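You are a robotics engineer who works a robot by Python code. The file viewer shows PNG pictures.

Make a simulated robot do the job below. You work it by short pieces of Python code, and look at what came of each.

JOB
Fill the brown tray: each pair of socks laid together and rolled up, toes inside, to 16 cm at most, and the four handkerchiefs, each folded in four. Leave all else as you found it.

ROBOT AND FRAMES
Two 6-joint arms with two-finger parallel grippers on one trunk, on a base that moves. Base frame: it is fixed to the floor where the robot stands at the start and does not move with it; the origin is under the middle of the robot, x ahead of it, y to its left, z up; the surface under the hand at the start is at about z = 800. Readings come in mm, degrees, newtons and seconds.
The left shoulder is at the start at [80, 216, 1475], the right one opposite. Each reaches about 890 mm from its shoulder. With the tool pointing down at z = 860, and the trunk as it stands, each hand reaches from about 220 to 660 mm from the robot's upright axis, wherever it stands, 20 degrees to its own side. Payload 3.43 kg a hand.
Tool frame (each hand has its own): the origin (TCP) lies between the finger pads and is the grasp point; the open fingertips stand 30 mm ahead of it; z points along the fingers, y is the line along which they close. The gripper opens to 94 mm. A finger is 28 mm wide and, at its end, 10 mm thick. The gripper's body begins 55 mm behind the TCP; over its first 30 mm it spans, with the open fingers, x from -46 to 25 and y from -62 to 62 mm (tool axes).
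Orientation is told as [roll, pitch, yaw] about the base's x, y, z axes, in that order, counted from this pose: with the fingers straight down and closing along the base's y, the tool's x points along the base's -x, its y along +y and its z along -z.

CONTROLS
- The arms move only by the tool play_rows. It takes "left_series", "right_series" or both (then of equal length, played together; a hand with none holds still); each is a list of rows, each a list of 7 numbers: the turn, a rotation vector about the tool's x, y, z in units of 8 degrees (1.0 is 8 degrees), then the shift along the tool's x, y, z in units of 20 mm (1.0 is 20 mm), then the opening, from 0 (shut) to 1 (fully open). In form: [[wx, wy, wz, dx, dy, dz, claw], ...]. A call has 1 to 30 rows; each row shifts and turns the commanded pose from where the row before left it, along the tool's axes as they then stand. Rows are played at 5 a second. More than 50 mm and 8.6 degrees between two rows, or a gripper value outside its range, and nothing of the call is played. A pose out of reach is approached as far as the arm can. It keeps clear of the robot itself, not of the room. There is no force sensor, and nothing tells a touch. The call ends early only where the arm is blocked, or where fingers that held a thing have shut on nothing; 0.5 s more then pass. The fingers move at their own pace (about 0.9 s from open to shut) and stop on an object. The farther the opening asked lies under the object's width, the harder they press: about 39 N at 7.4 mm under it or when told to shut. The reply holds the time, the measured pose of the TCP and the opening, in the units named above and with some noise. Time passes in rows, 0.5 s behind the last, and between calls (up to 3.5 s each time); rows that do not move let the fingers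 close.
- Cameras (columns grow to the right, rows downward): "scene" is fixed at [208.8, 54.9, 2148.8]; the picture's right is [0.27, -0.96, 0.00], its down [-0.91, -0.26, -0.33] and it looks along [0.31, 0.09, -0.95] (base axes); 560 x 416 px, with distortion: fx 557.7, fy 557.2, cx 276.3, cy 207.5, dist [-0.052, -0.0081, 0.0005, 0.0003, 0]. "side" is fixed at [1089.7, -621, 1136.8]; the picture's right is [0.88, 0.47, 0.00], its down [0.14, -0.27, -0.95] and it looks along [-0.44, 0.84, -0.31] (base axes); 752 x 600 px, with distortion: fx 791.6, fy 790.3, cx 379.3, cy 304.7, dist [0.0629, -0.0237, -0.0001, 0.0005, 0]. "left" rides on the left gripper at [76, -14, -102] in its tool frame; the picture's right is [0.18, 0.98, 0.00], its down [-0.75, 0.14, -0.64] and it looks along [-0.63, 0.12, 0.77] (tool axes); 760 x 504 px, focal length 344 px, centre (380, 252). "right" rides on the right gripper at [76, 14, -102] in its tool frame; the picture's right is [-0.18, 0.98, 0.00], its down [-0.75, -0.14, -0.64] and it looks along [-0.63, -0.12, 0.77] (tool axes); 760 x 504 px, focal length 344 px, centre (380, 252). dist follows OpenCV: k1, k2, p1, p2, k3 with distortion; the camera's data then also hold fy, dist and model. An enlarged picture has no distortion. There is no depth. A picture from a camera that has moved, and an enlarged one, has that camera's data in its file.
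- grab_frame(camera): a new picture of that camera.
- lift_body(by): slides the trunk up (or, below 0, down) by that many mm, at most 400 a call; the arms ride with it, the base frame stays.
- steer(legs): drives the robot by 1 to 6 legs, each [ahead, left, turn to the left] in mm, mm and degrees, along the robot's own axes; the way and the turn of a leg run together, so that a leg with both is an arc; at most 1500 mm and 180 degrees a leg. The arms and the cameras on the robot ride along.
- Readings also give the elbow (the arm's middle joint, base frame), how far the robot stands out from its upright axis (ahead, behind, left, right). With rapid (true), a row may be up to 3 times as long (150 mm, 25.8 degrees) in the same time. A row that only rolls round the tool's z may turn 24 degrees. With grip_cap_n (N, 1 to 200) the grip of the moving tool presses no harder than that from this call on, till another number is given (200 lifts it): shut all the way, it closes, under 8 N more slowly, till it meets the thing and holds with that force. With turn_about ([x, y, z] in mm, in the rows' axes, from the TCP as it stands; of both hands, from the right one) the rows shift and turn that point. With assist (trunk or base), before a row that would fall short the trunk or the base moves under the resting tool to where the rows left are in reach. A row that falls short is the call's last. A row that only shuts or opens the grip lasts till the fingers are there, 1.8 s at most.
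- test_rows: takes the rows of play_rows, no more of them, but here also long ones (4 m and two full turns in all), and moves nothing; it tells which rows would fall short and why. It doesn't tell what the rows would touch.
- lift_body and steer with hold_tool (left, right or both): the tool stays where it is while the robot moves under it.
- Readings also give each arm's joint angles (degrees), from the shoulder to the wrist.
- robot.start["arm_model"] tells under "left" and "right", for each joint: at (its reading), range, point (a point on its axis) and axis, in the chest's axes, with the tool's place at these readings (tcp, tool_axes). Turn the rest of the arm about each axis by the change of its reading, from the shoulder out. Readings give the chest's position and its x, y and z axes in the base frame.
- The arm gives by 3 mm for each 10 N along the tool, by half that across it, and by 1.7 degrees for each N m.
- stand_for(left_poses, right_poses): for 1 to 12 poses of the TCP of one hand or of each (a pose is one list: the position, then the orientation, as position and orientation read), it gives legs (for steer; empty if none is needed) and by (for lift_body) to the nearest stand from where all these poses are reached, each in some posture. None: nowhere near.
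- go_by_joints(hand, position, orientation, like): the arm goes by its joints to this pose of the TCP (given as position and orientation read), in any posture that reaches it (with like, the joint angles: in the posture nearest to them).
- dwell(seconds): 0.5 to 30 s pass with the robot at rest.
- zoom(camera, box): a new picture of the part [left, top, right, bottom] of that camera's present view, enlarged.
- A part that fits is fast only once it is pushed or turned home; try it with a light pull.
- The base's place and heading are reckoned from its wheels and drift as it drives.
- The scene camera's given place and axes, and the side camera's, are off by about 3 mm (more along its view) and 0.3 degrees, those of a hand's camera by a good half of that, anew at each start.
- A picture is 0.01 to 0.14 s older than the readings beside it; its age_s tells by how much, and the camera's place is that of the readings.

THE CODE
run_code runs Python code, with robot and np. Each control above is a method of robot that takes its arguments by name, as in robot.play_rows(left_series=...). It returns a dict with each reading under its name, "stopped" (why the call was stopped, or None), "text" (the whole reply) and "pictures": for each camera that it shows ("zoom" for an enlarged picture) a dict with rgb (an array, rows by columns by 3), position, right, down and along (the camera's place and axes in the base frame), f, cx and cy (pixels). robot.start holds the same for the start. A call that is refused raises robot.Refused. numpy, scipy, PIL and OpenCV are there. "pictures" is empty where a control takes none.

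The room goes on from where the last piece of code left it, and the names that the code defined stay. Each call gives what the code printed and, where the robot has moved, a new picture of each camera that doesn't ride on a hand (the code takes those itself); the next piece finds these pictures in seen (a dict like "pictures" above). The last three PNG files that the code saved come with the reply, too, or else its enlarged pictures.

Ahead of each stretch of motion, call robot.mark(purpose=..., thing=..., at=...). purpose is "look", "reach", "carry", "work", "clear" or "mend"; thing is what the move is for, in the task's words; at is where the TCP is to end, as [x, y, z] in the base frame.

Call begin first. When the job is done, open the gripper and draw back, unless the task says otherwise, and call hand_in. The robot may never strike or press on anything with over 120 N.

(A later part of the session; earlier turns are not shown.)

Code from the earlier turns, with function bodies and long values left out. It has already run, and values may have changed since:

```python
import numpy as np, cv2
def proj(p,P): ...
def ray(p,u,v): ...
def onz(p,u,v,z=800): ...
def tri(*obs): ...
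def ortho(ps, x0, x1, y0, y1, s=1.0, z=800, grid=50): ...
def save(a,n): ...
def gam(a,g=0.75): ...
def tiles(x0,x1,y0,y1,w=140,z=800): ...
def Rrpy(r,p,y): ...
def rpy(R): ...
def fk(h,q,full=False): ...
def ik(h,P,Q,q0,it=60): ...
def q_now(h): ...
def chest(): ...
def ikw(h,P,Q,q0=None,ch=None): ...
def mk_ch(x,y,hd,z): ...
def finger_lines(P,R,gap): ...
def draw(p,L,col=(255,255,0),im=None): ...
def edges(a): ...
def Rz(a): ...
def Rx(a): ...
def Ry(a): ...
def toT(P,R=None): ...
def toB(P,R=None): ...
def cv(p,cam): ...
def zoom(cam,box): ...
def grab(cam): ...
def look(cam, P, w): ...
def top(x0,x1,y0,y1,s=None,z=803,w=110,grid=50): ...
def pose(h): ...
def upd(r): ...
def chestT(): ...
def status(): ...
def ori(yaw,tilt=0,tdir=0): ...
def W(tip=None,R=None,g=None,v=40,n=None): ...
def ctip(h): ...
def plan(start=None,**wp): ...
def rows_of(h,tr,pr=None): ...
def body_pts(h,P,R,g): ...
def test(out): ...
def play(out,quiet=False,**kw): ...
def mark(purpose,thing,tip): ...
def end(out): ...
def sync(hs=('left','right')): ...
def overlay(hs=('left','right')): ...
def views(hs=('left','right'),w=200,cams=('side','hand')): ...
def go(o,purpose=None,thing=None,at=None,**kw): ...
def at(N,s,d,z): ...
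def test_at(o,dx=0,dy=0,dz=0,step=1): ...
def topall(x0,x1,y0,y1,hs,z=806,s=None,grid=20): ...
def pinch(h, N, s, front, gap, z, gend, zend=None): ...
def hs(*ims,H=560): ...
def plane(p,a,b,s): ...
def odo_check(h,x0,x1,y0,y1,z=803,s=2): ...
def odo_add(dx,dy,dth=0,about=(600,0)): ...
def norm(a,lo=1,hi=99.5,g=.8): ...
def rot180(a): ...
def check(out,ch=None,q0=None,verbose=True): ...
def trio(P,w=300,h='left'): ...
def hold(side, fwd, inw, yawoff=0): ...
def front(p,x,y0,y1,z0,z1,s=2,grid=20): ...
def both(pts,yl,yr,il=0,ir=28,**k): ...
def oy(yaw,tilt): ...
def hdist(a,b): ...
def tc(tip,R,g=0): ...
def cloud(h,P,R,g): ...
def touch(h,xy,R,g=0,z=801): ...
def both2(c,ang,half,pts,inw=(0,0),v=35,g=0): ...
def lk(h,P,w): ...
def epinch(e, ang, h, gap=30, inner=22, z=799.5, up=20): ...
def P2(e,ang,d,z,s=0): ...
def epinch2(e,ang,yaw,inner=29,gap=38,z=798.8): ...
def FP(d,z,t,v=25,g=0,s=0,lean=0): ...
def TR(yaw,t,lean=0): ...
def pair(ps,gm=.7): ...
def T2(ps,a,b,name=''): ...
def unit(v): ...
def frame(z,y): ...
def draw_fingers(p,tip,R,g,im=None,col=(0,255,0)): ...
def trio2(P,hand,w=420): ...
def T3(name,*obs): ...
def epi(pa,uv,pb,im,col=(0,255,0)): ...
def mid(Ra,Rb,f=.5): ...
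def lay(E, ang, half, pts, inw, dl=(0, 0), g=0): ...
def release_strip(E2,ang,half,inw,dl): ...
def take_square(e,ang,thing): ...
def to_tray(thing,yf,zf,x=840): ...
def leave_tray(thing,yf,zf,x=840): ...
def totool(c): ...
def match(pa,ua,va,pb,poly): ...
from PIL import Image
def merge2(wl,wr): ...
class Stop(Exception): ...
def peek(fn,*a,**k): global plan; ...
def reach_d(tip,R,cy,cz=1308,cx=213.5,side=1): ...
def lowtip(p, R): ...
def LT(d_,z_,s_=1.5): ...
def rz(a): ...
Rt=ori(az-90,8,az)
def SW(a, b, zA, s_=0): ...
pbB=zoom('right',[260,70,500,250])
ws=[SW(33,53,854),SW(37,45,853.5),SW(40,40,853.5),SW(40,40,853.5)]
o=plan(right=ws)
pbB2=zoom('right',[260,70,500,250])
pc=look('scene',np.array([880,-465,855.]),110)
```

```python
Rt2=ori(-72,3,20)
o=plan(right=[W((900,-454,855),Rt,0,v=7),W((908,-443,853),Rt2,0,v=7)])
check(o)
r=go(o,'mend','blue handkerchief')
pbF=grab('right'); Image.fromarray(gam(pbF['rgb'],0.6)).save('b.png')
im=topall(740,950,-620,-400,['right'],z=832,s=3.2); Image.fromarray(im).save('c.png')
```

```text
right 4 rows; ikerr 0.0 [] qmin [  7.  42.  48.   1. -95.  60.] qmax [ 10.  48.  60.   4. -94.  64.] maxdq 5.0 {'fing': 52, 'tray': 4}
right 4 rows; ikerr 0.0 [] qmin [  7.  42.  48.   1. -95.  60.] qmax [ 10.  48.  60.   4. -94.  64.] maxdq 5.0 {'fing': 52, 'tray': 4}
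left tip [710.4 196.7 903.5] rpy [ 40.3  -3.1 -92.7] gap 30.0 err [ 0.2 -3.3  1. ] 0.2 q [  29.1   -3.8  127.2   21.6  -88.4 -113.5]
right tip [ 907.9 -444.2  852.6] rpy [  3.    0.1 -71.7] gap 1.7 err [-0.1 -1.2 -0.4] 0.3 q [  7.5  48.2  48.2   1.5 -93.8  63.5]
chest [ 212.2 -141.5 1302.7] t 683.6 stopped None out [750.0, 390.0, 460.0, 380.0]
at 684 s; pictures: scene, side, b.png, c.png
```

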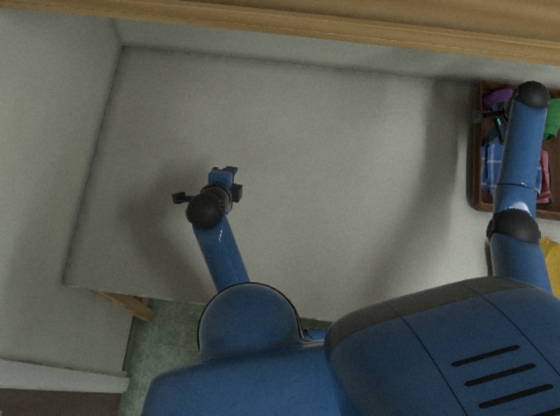

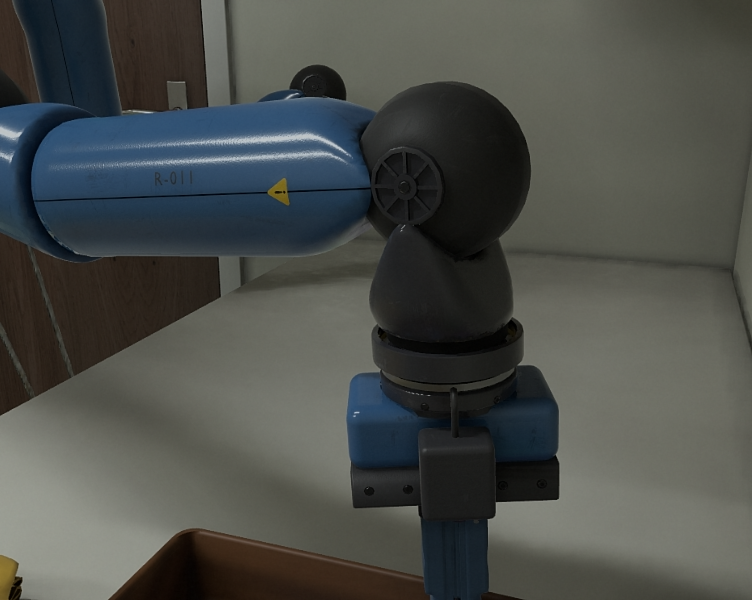

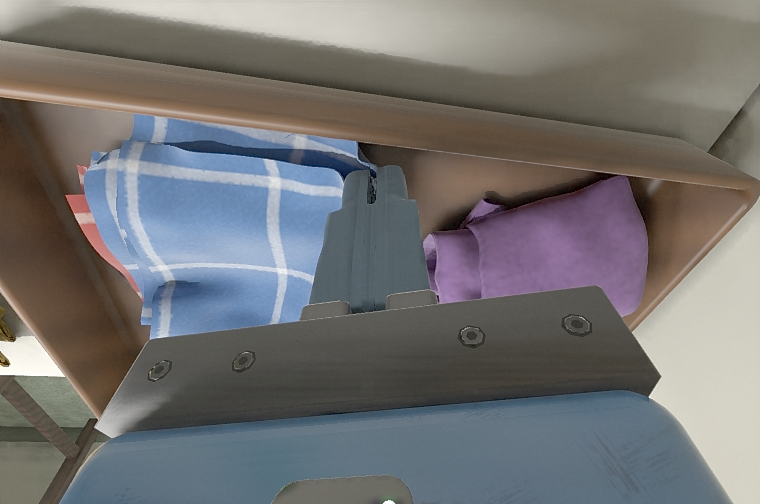

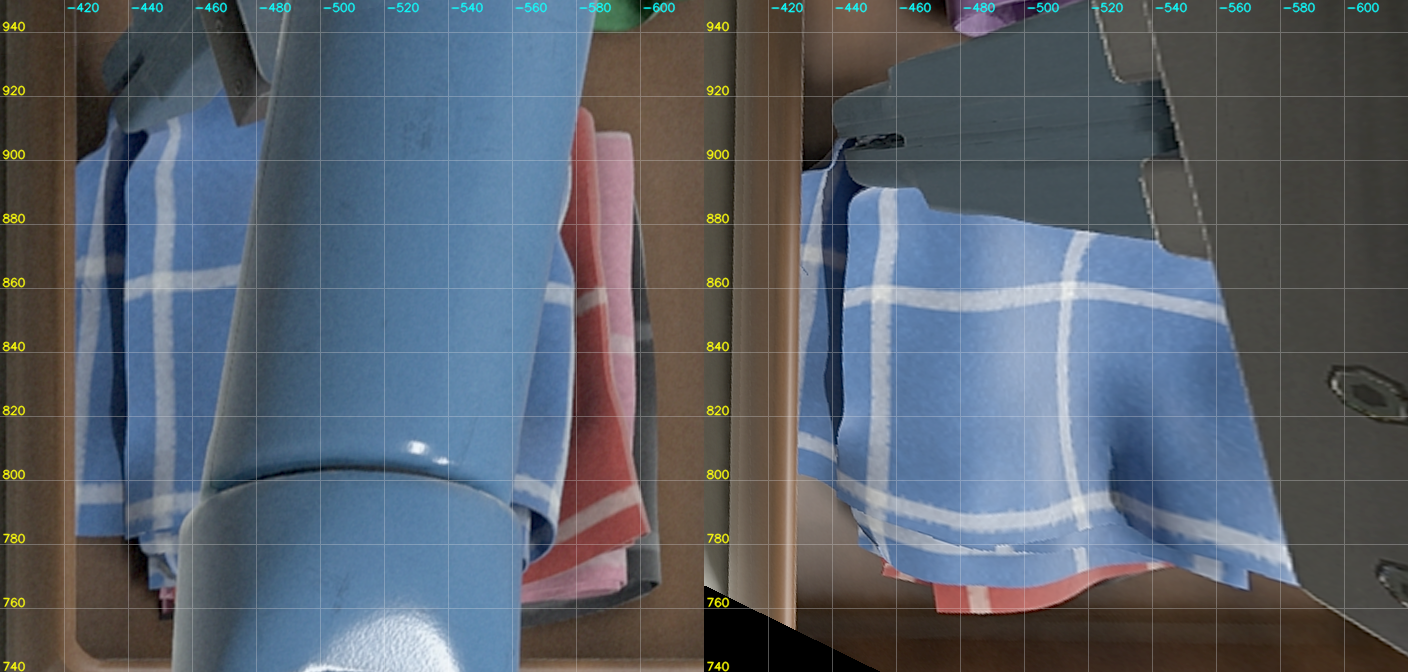

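```python
Rt3=ori(-76,0,0)
o=plan(right=[W((905,-448,844),Rt3,0,v=7),W((905,-448,843),Rt3,11,n=2),W((917,-448,843),Rt3,12,v=7),W((917,-450,872),Rt3,14,v=16),W((850,-470,915),ori(-50,12,5),22,v=32),W((735,-440,945),ori(-15,28,5),40,v=38)])
check(o); print(test_at(o))
```

```text
right 16 rows; ikerr 0.0 [] qmin [   7.   10.   34.    0. -110.    5.] qmax [ 14.  55. 125.  10. -89.  68.] maxdq 14.0 {'table': 87, 'fing': 43, 'tray': 7}
every row is in reach
at 684 s; pictures: scene, side
```

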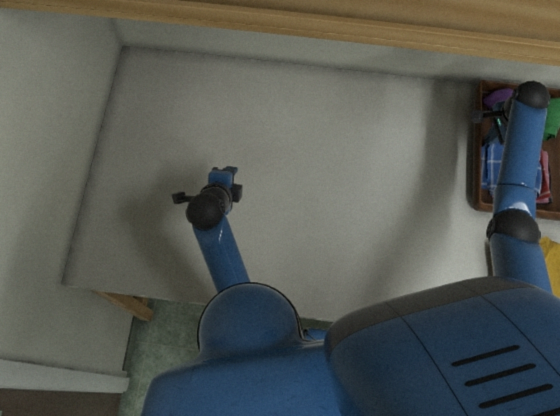

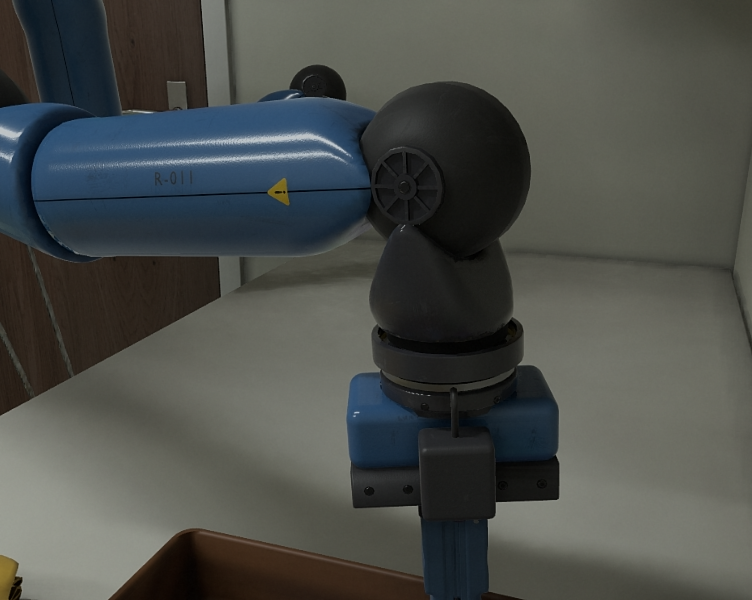

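```python
o=plan(right=[W((905,-448,844),Rt3,0,v=7),W((905,-448,843),Rt3,11,n=2),W((917,-448,843),Rt3,12,v=7),W((917,-450,872),Rt3,14,v=16),W((845,-478,918),ori(-50,12,5),30,v=32)])
r=go(o,'clear','blue handkerchief')
pbF=grab('right'); Image.fromarray(gam(pbF['rgb'],0.6)).save('b.png')
pbZ=zoom('right',[170,20,520,290]); Image.fromarray(gam(pbZ['rgb'],0.6)).save('a.png')
im=topall(740,950,-620,-400,['right'],z=832,s=3.2); Image.fromarray(im).save('c.png')
```

```text
right 11 rows; ikerr 0.0 [] qmin [   7.   33.   34.    0. -109.   38.] qmax [ 13.  55.  87.   4. -89.  68.] maxdq 14.0 {'fing': 43, 'tray': 7}
left tip [709.6 196.5 904.1] rpy [ 40.4  -3.1 -92.8] gap 30.0 err [-0.6 -3.4  1.6] 0.2 q [  29.1   -3.7  127.1   21.6  -88.4 -113.5]
right tip [ 844.  -479.6  917.2] rpy [ 10.   -6.8 -50.3] gap 29.7 err [-1.  -1.7 -0.8] 0.3 q [  13.    33.2   86.8    4.3 -108.6   37.5]
chest [ 211.1 -142.  1302.8] t 686.5 stopped None out [670.0, 390.0, 460.0, 380.0]
at 686 s; pictures: scene, side, b.png, a.png, c.png
```

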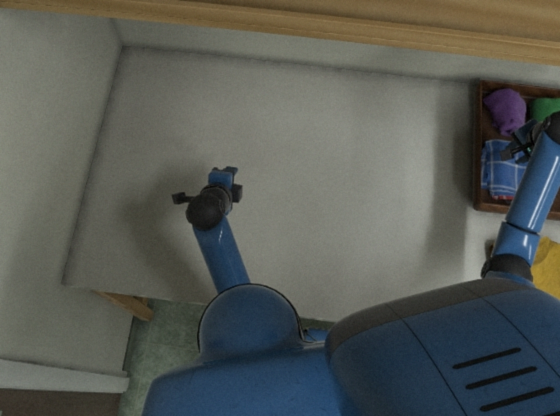

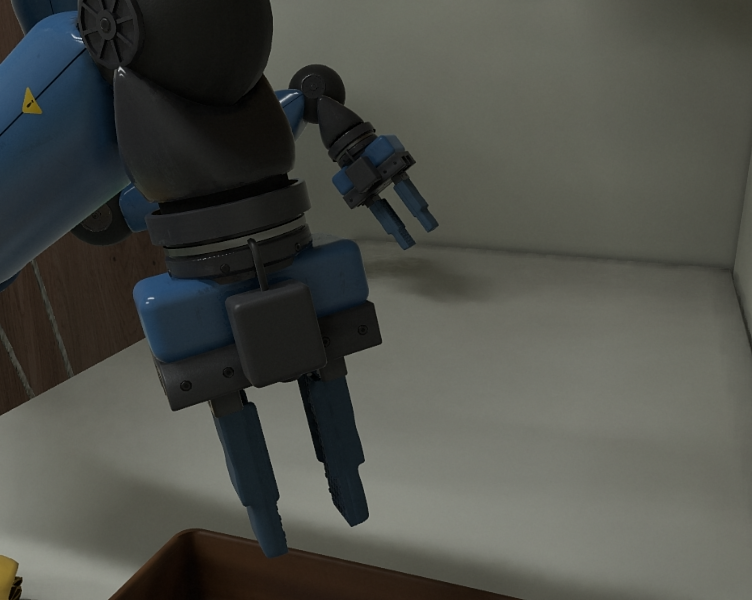

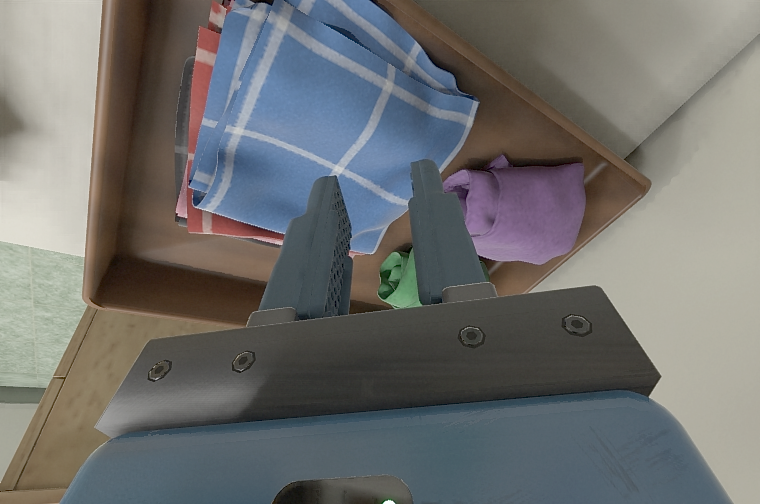

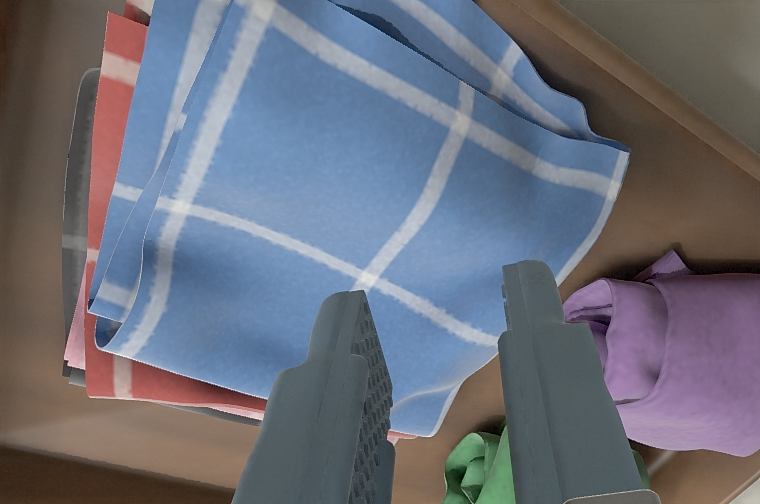

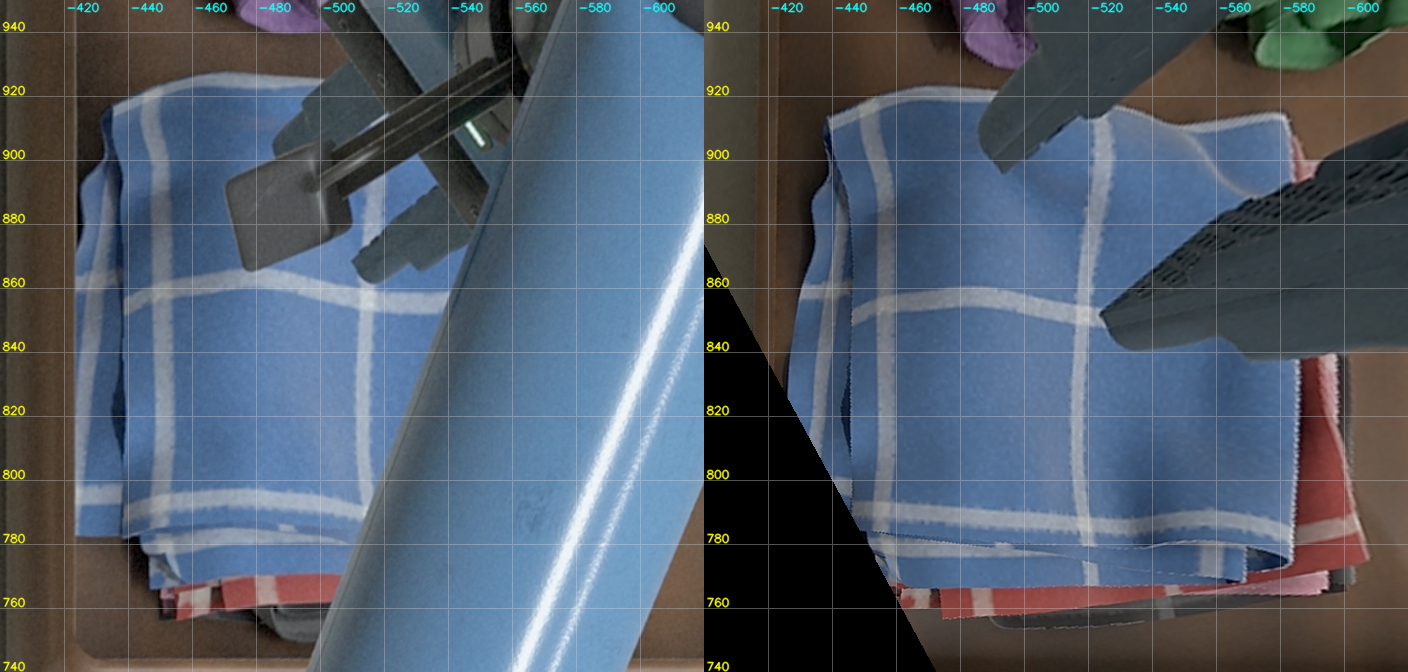

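```python
wr=[W((765,-410,950),ori(-22,26,5),70,v=38),W((665,-330,975),ori(0,42,5),94,v=38)]
wl=[W((690,175,935),None,65,v=38),W((655,150,975),None,94,v=38)]
o=plan(left=wl,right=wr); check(o)
r=go(o,'clear','blue handkerchief',np.array([665,-330,975.]))
im=top(700,1120,-700,-390,2.3,830,w=80,grid=20); Image.fromarray(gam(im,0.9)).save('c.png')
pbF=grab('right'); Image.fromarray(gam(pbF['rgb'],0.7)).save('b.png')
s0=robot.start['pictures']['scene']['rgb']; s1=grab('scene')['rgb']
Image.fromarray(cv2.resize(np.hstack([s0,s1]),None,fx=1.6,fy=1.6,interpolation=cv2.INTER_CUBIC)).save('a.png')
```

```text
left 8 rows; ikerr 0.0 [] qmin [  25.   -7.  128.   20. -102. -113.] qmax [  29.   -4.  146.   22.  -89. -105.] maxdq 3.0 {'fing': 89}
right 8 rows; ikerr 0.0 [] qmin [  -5.   -9.   95.    1. -110.    4.] qmax [ 12.  29. 147.   6. -96.  33.] maxdq 8.0 {'table': 79, 'tray': 79}
 hands apart 300
left 8 rows; ikerr 0.0 [] qmin [  25.   -7.  128.   20. -102. -113.] qmax [  29.   -4.  146.   22.  -89. -105.] maxdq 3.0 {'fing': 89}
right 8 rows; ikerr 0.0 [] qmin [  -5.   -9.   95.    1. -110.    4.] qmax [ 12.  29. 147.   6. -96.  33.] maxdq 8.0 {'table': 79, 'tray': 79}
 hands apart 300
left tip [653.9 148.8 976.3] rpy [ 40.3  -2.9 -92.5] gap 94.1 err [-1.  -1.5  1.4] 0.5 q [  24.9   -7.2  146.5   19.3 -102.2 -104.9]
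right tip [ 665.7 -332.1  973.9] rpy [  5.  -41.8  -2. ] gap 94.1 err [ 0.7 -2.3 -1.1] 0.4 q [ -4.   -9.  146.7   1.6 -95.6   3.9]
chest [ 212.  -141.7 1302.7] t 689.3 stopped None out [480.0, 390.0, 410.0, 380.0]
at 689 s; pictures: scene, side, c.png, b.png, a.png
```

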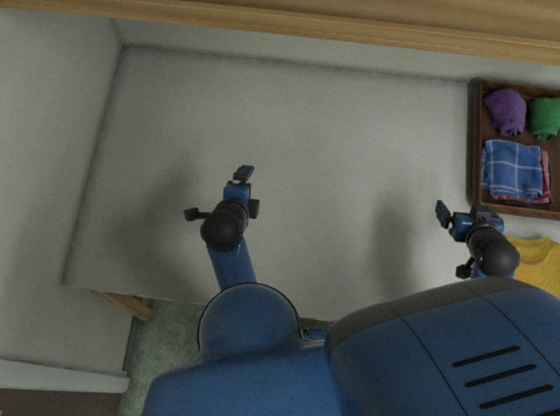

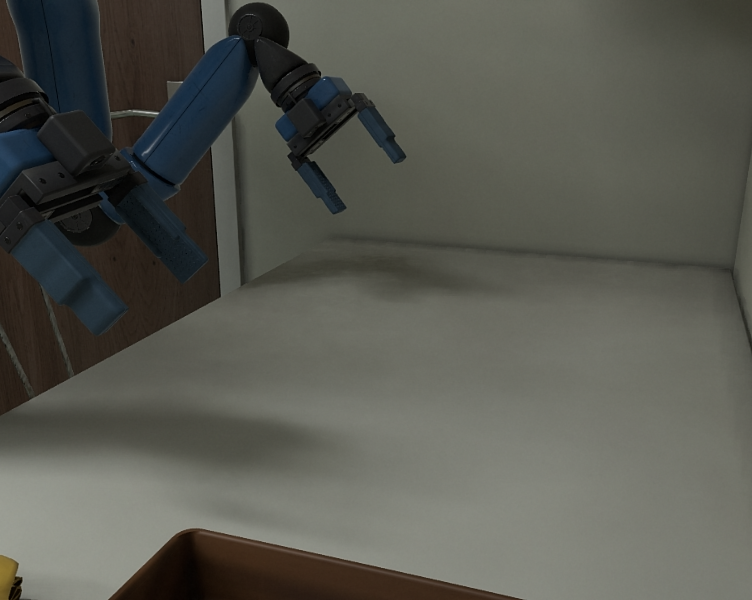

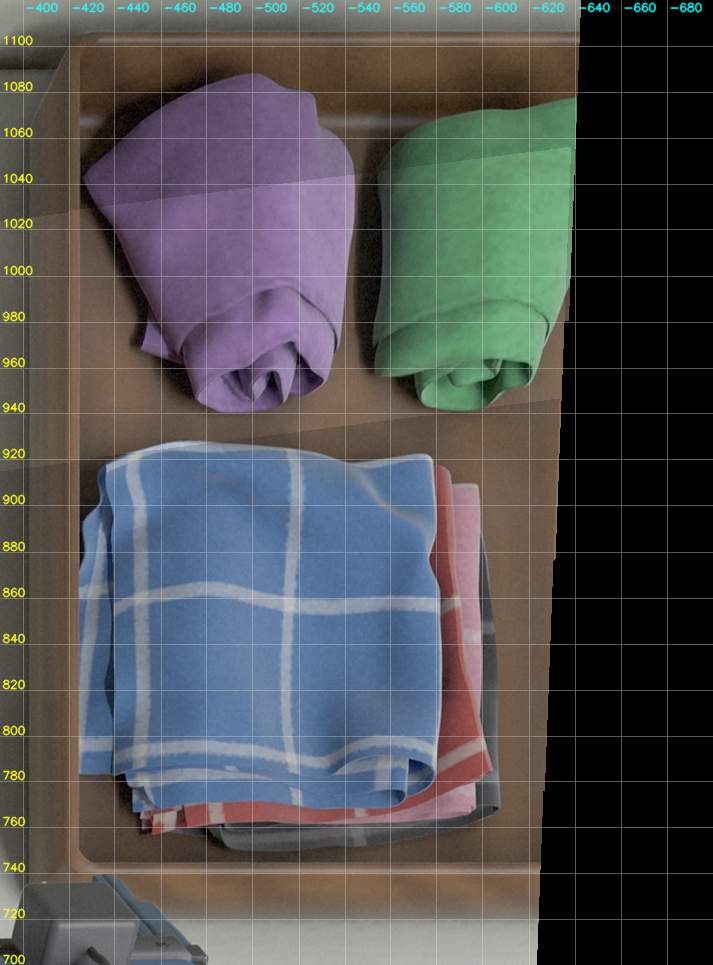

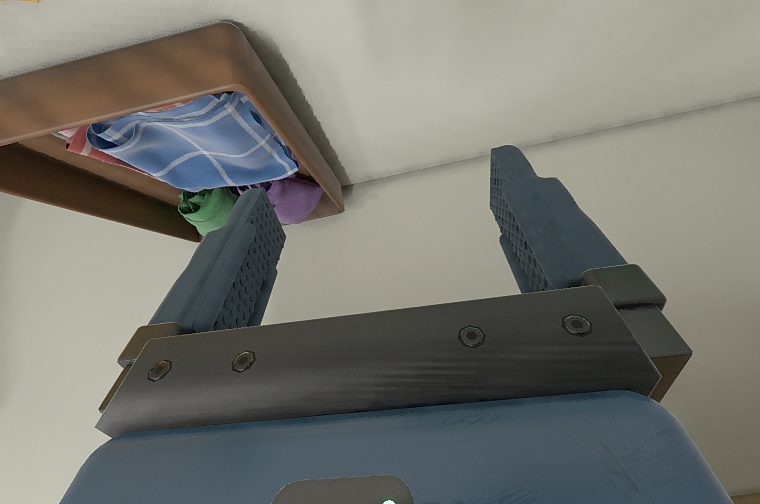

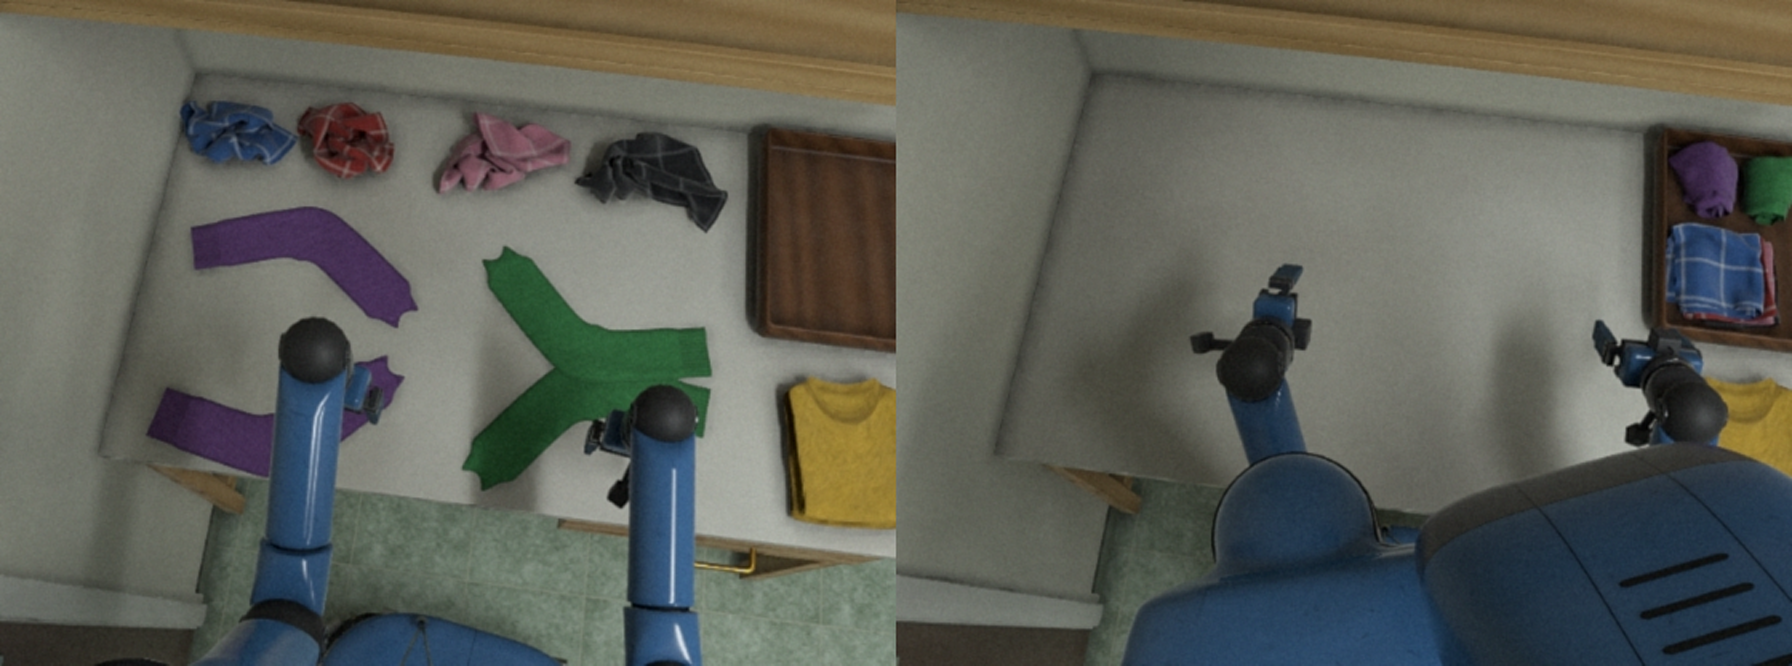

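Request:
hand_in()

```text
Handed in.
```

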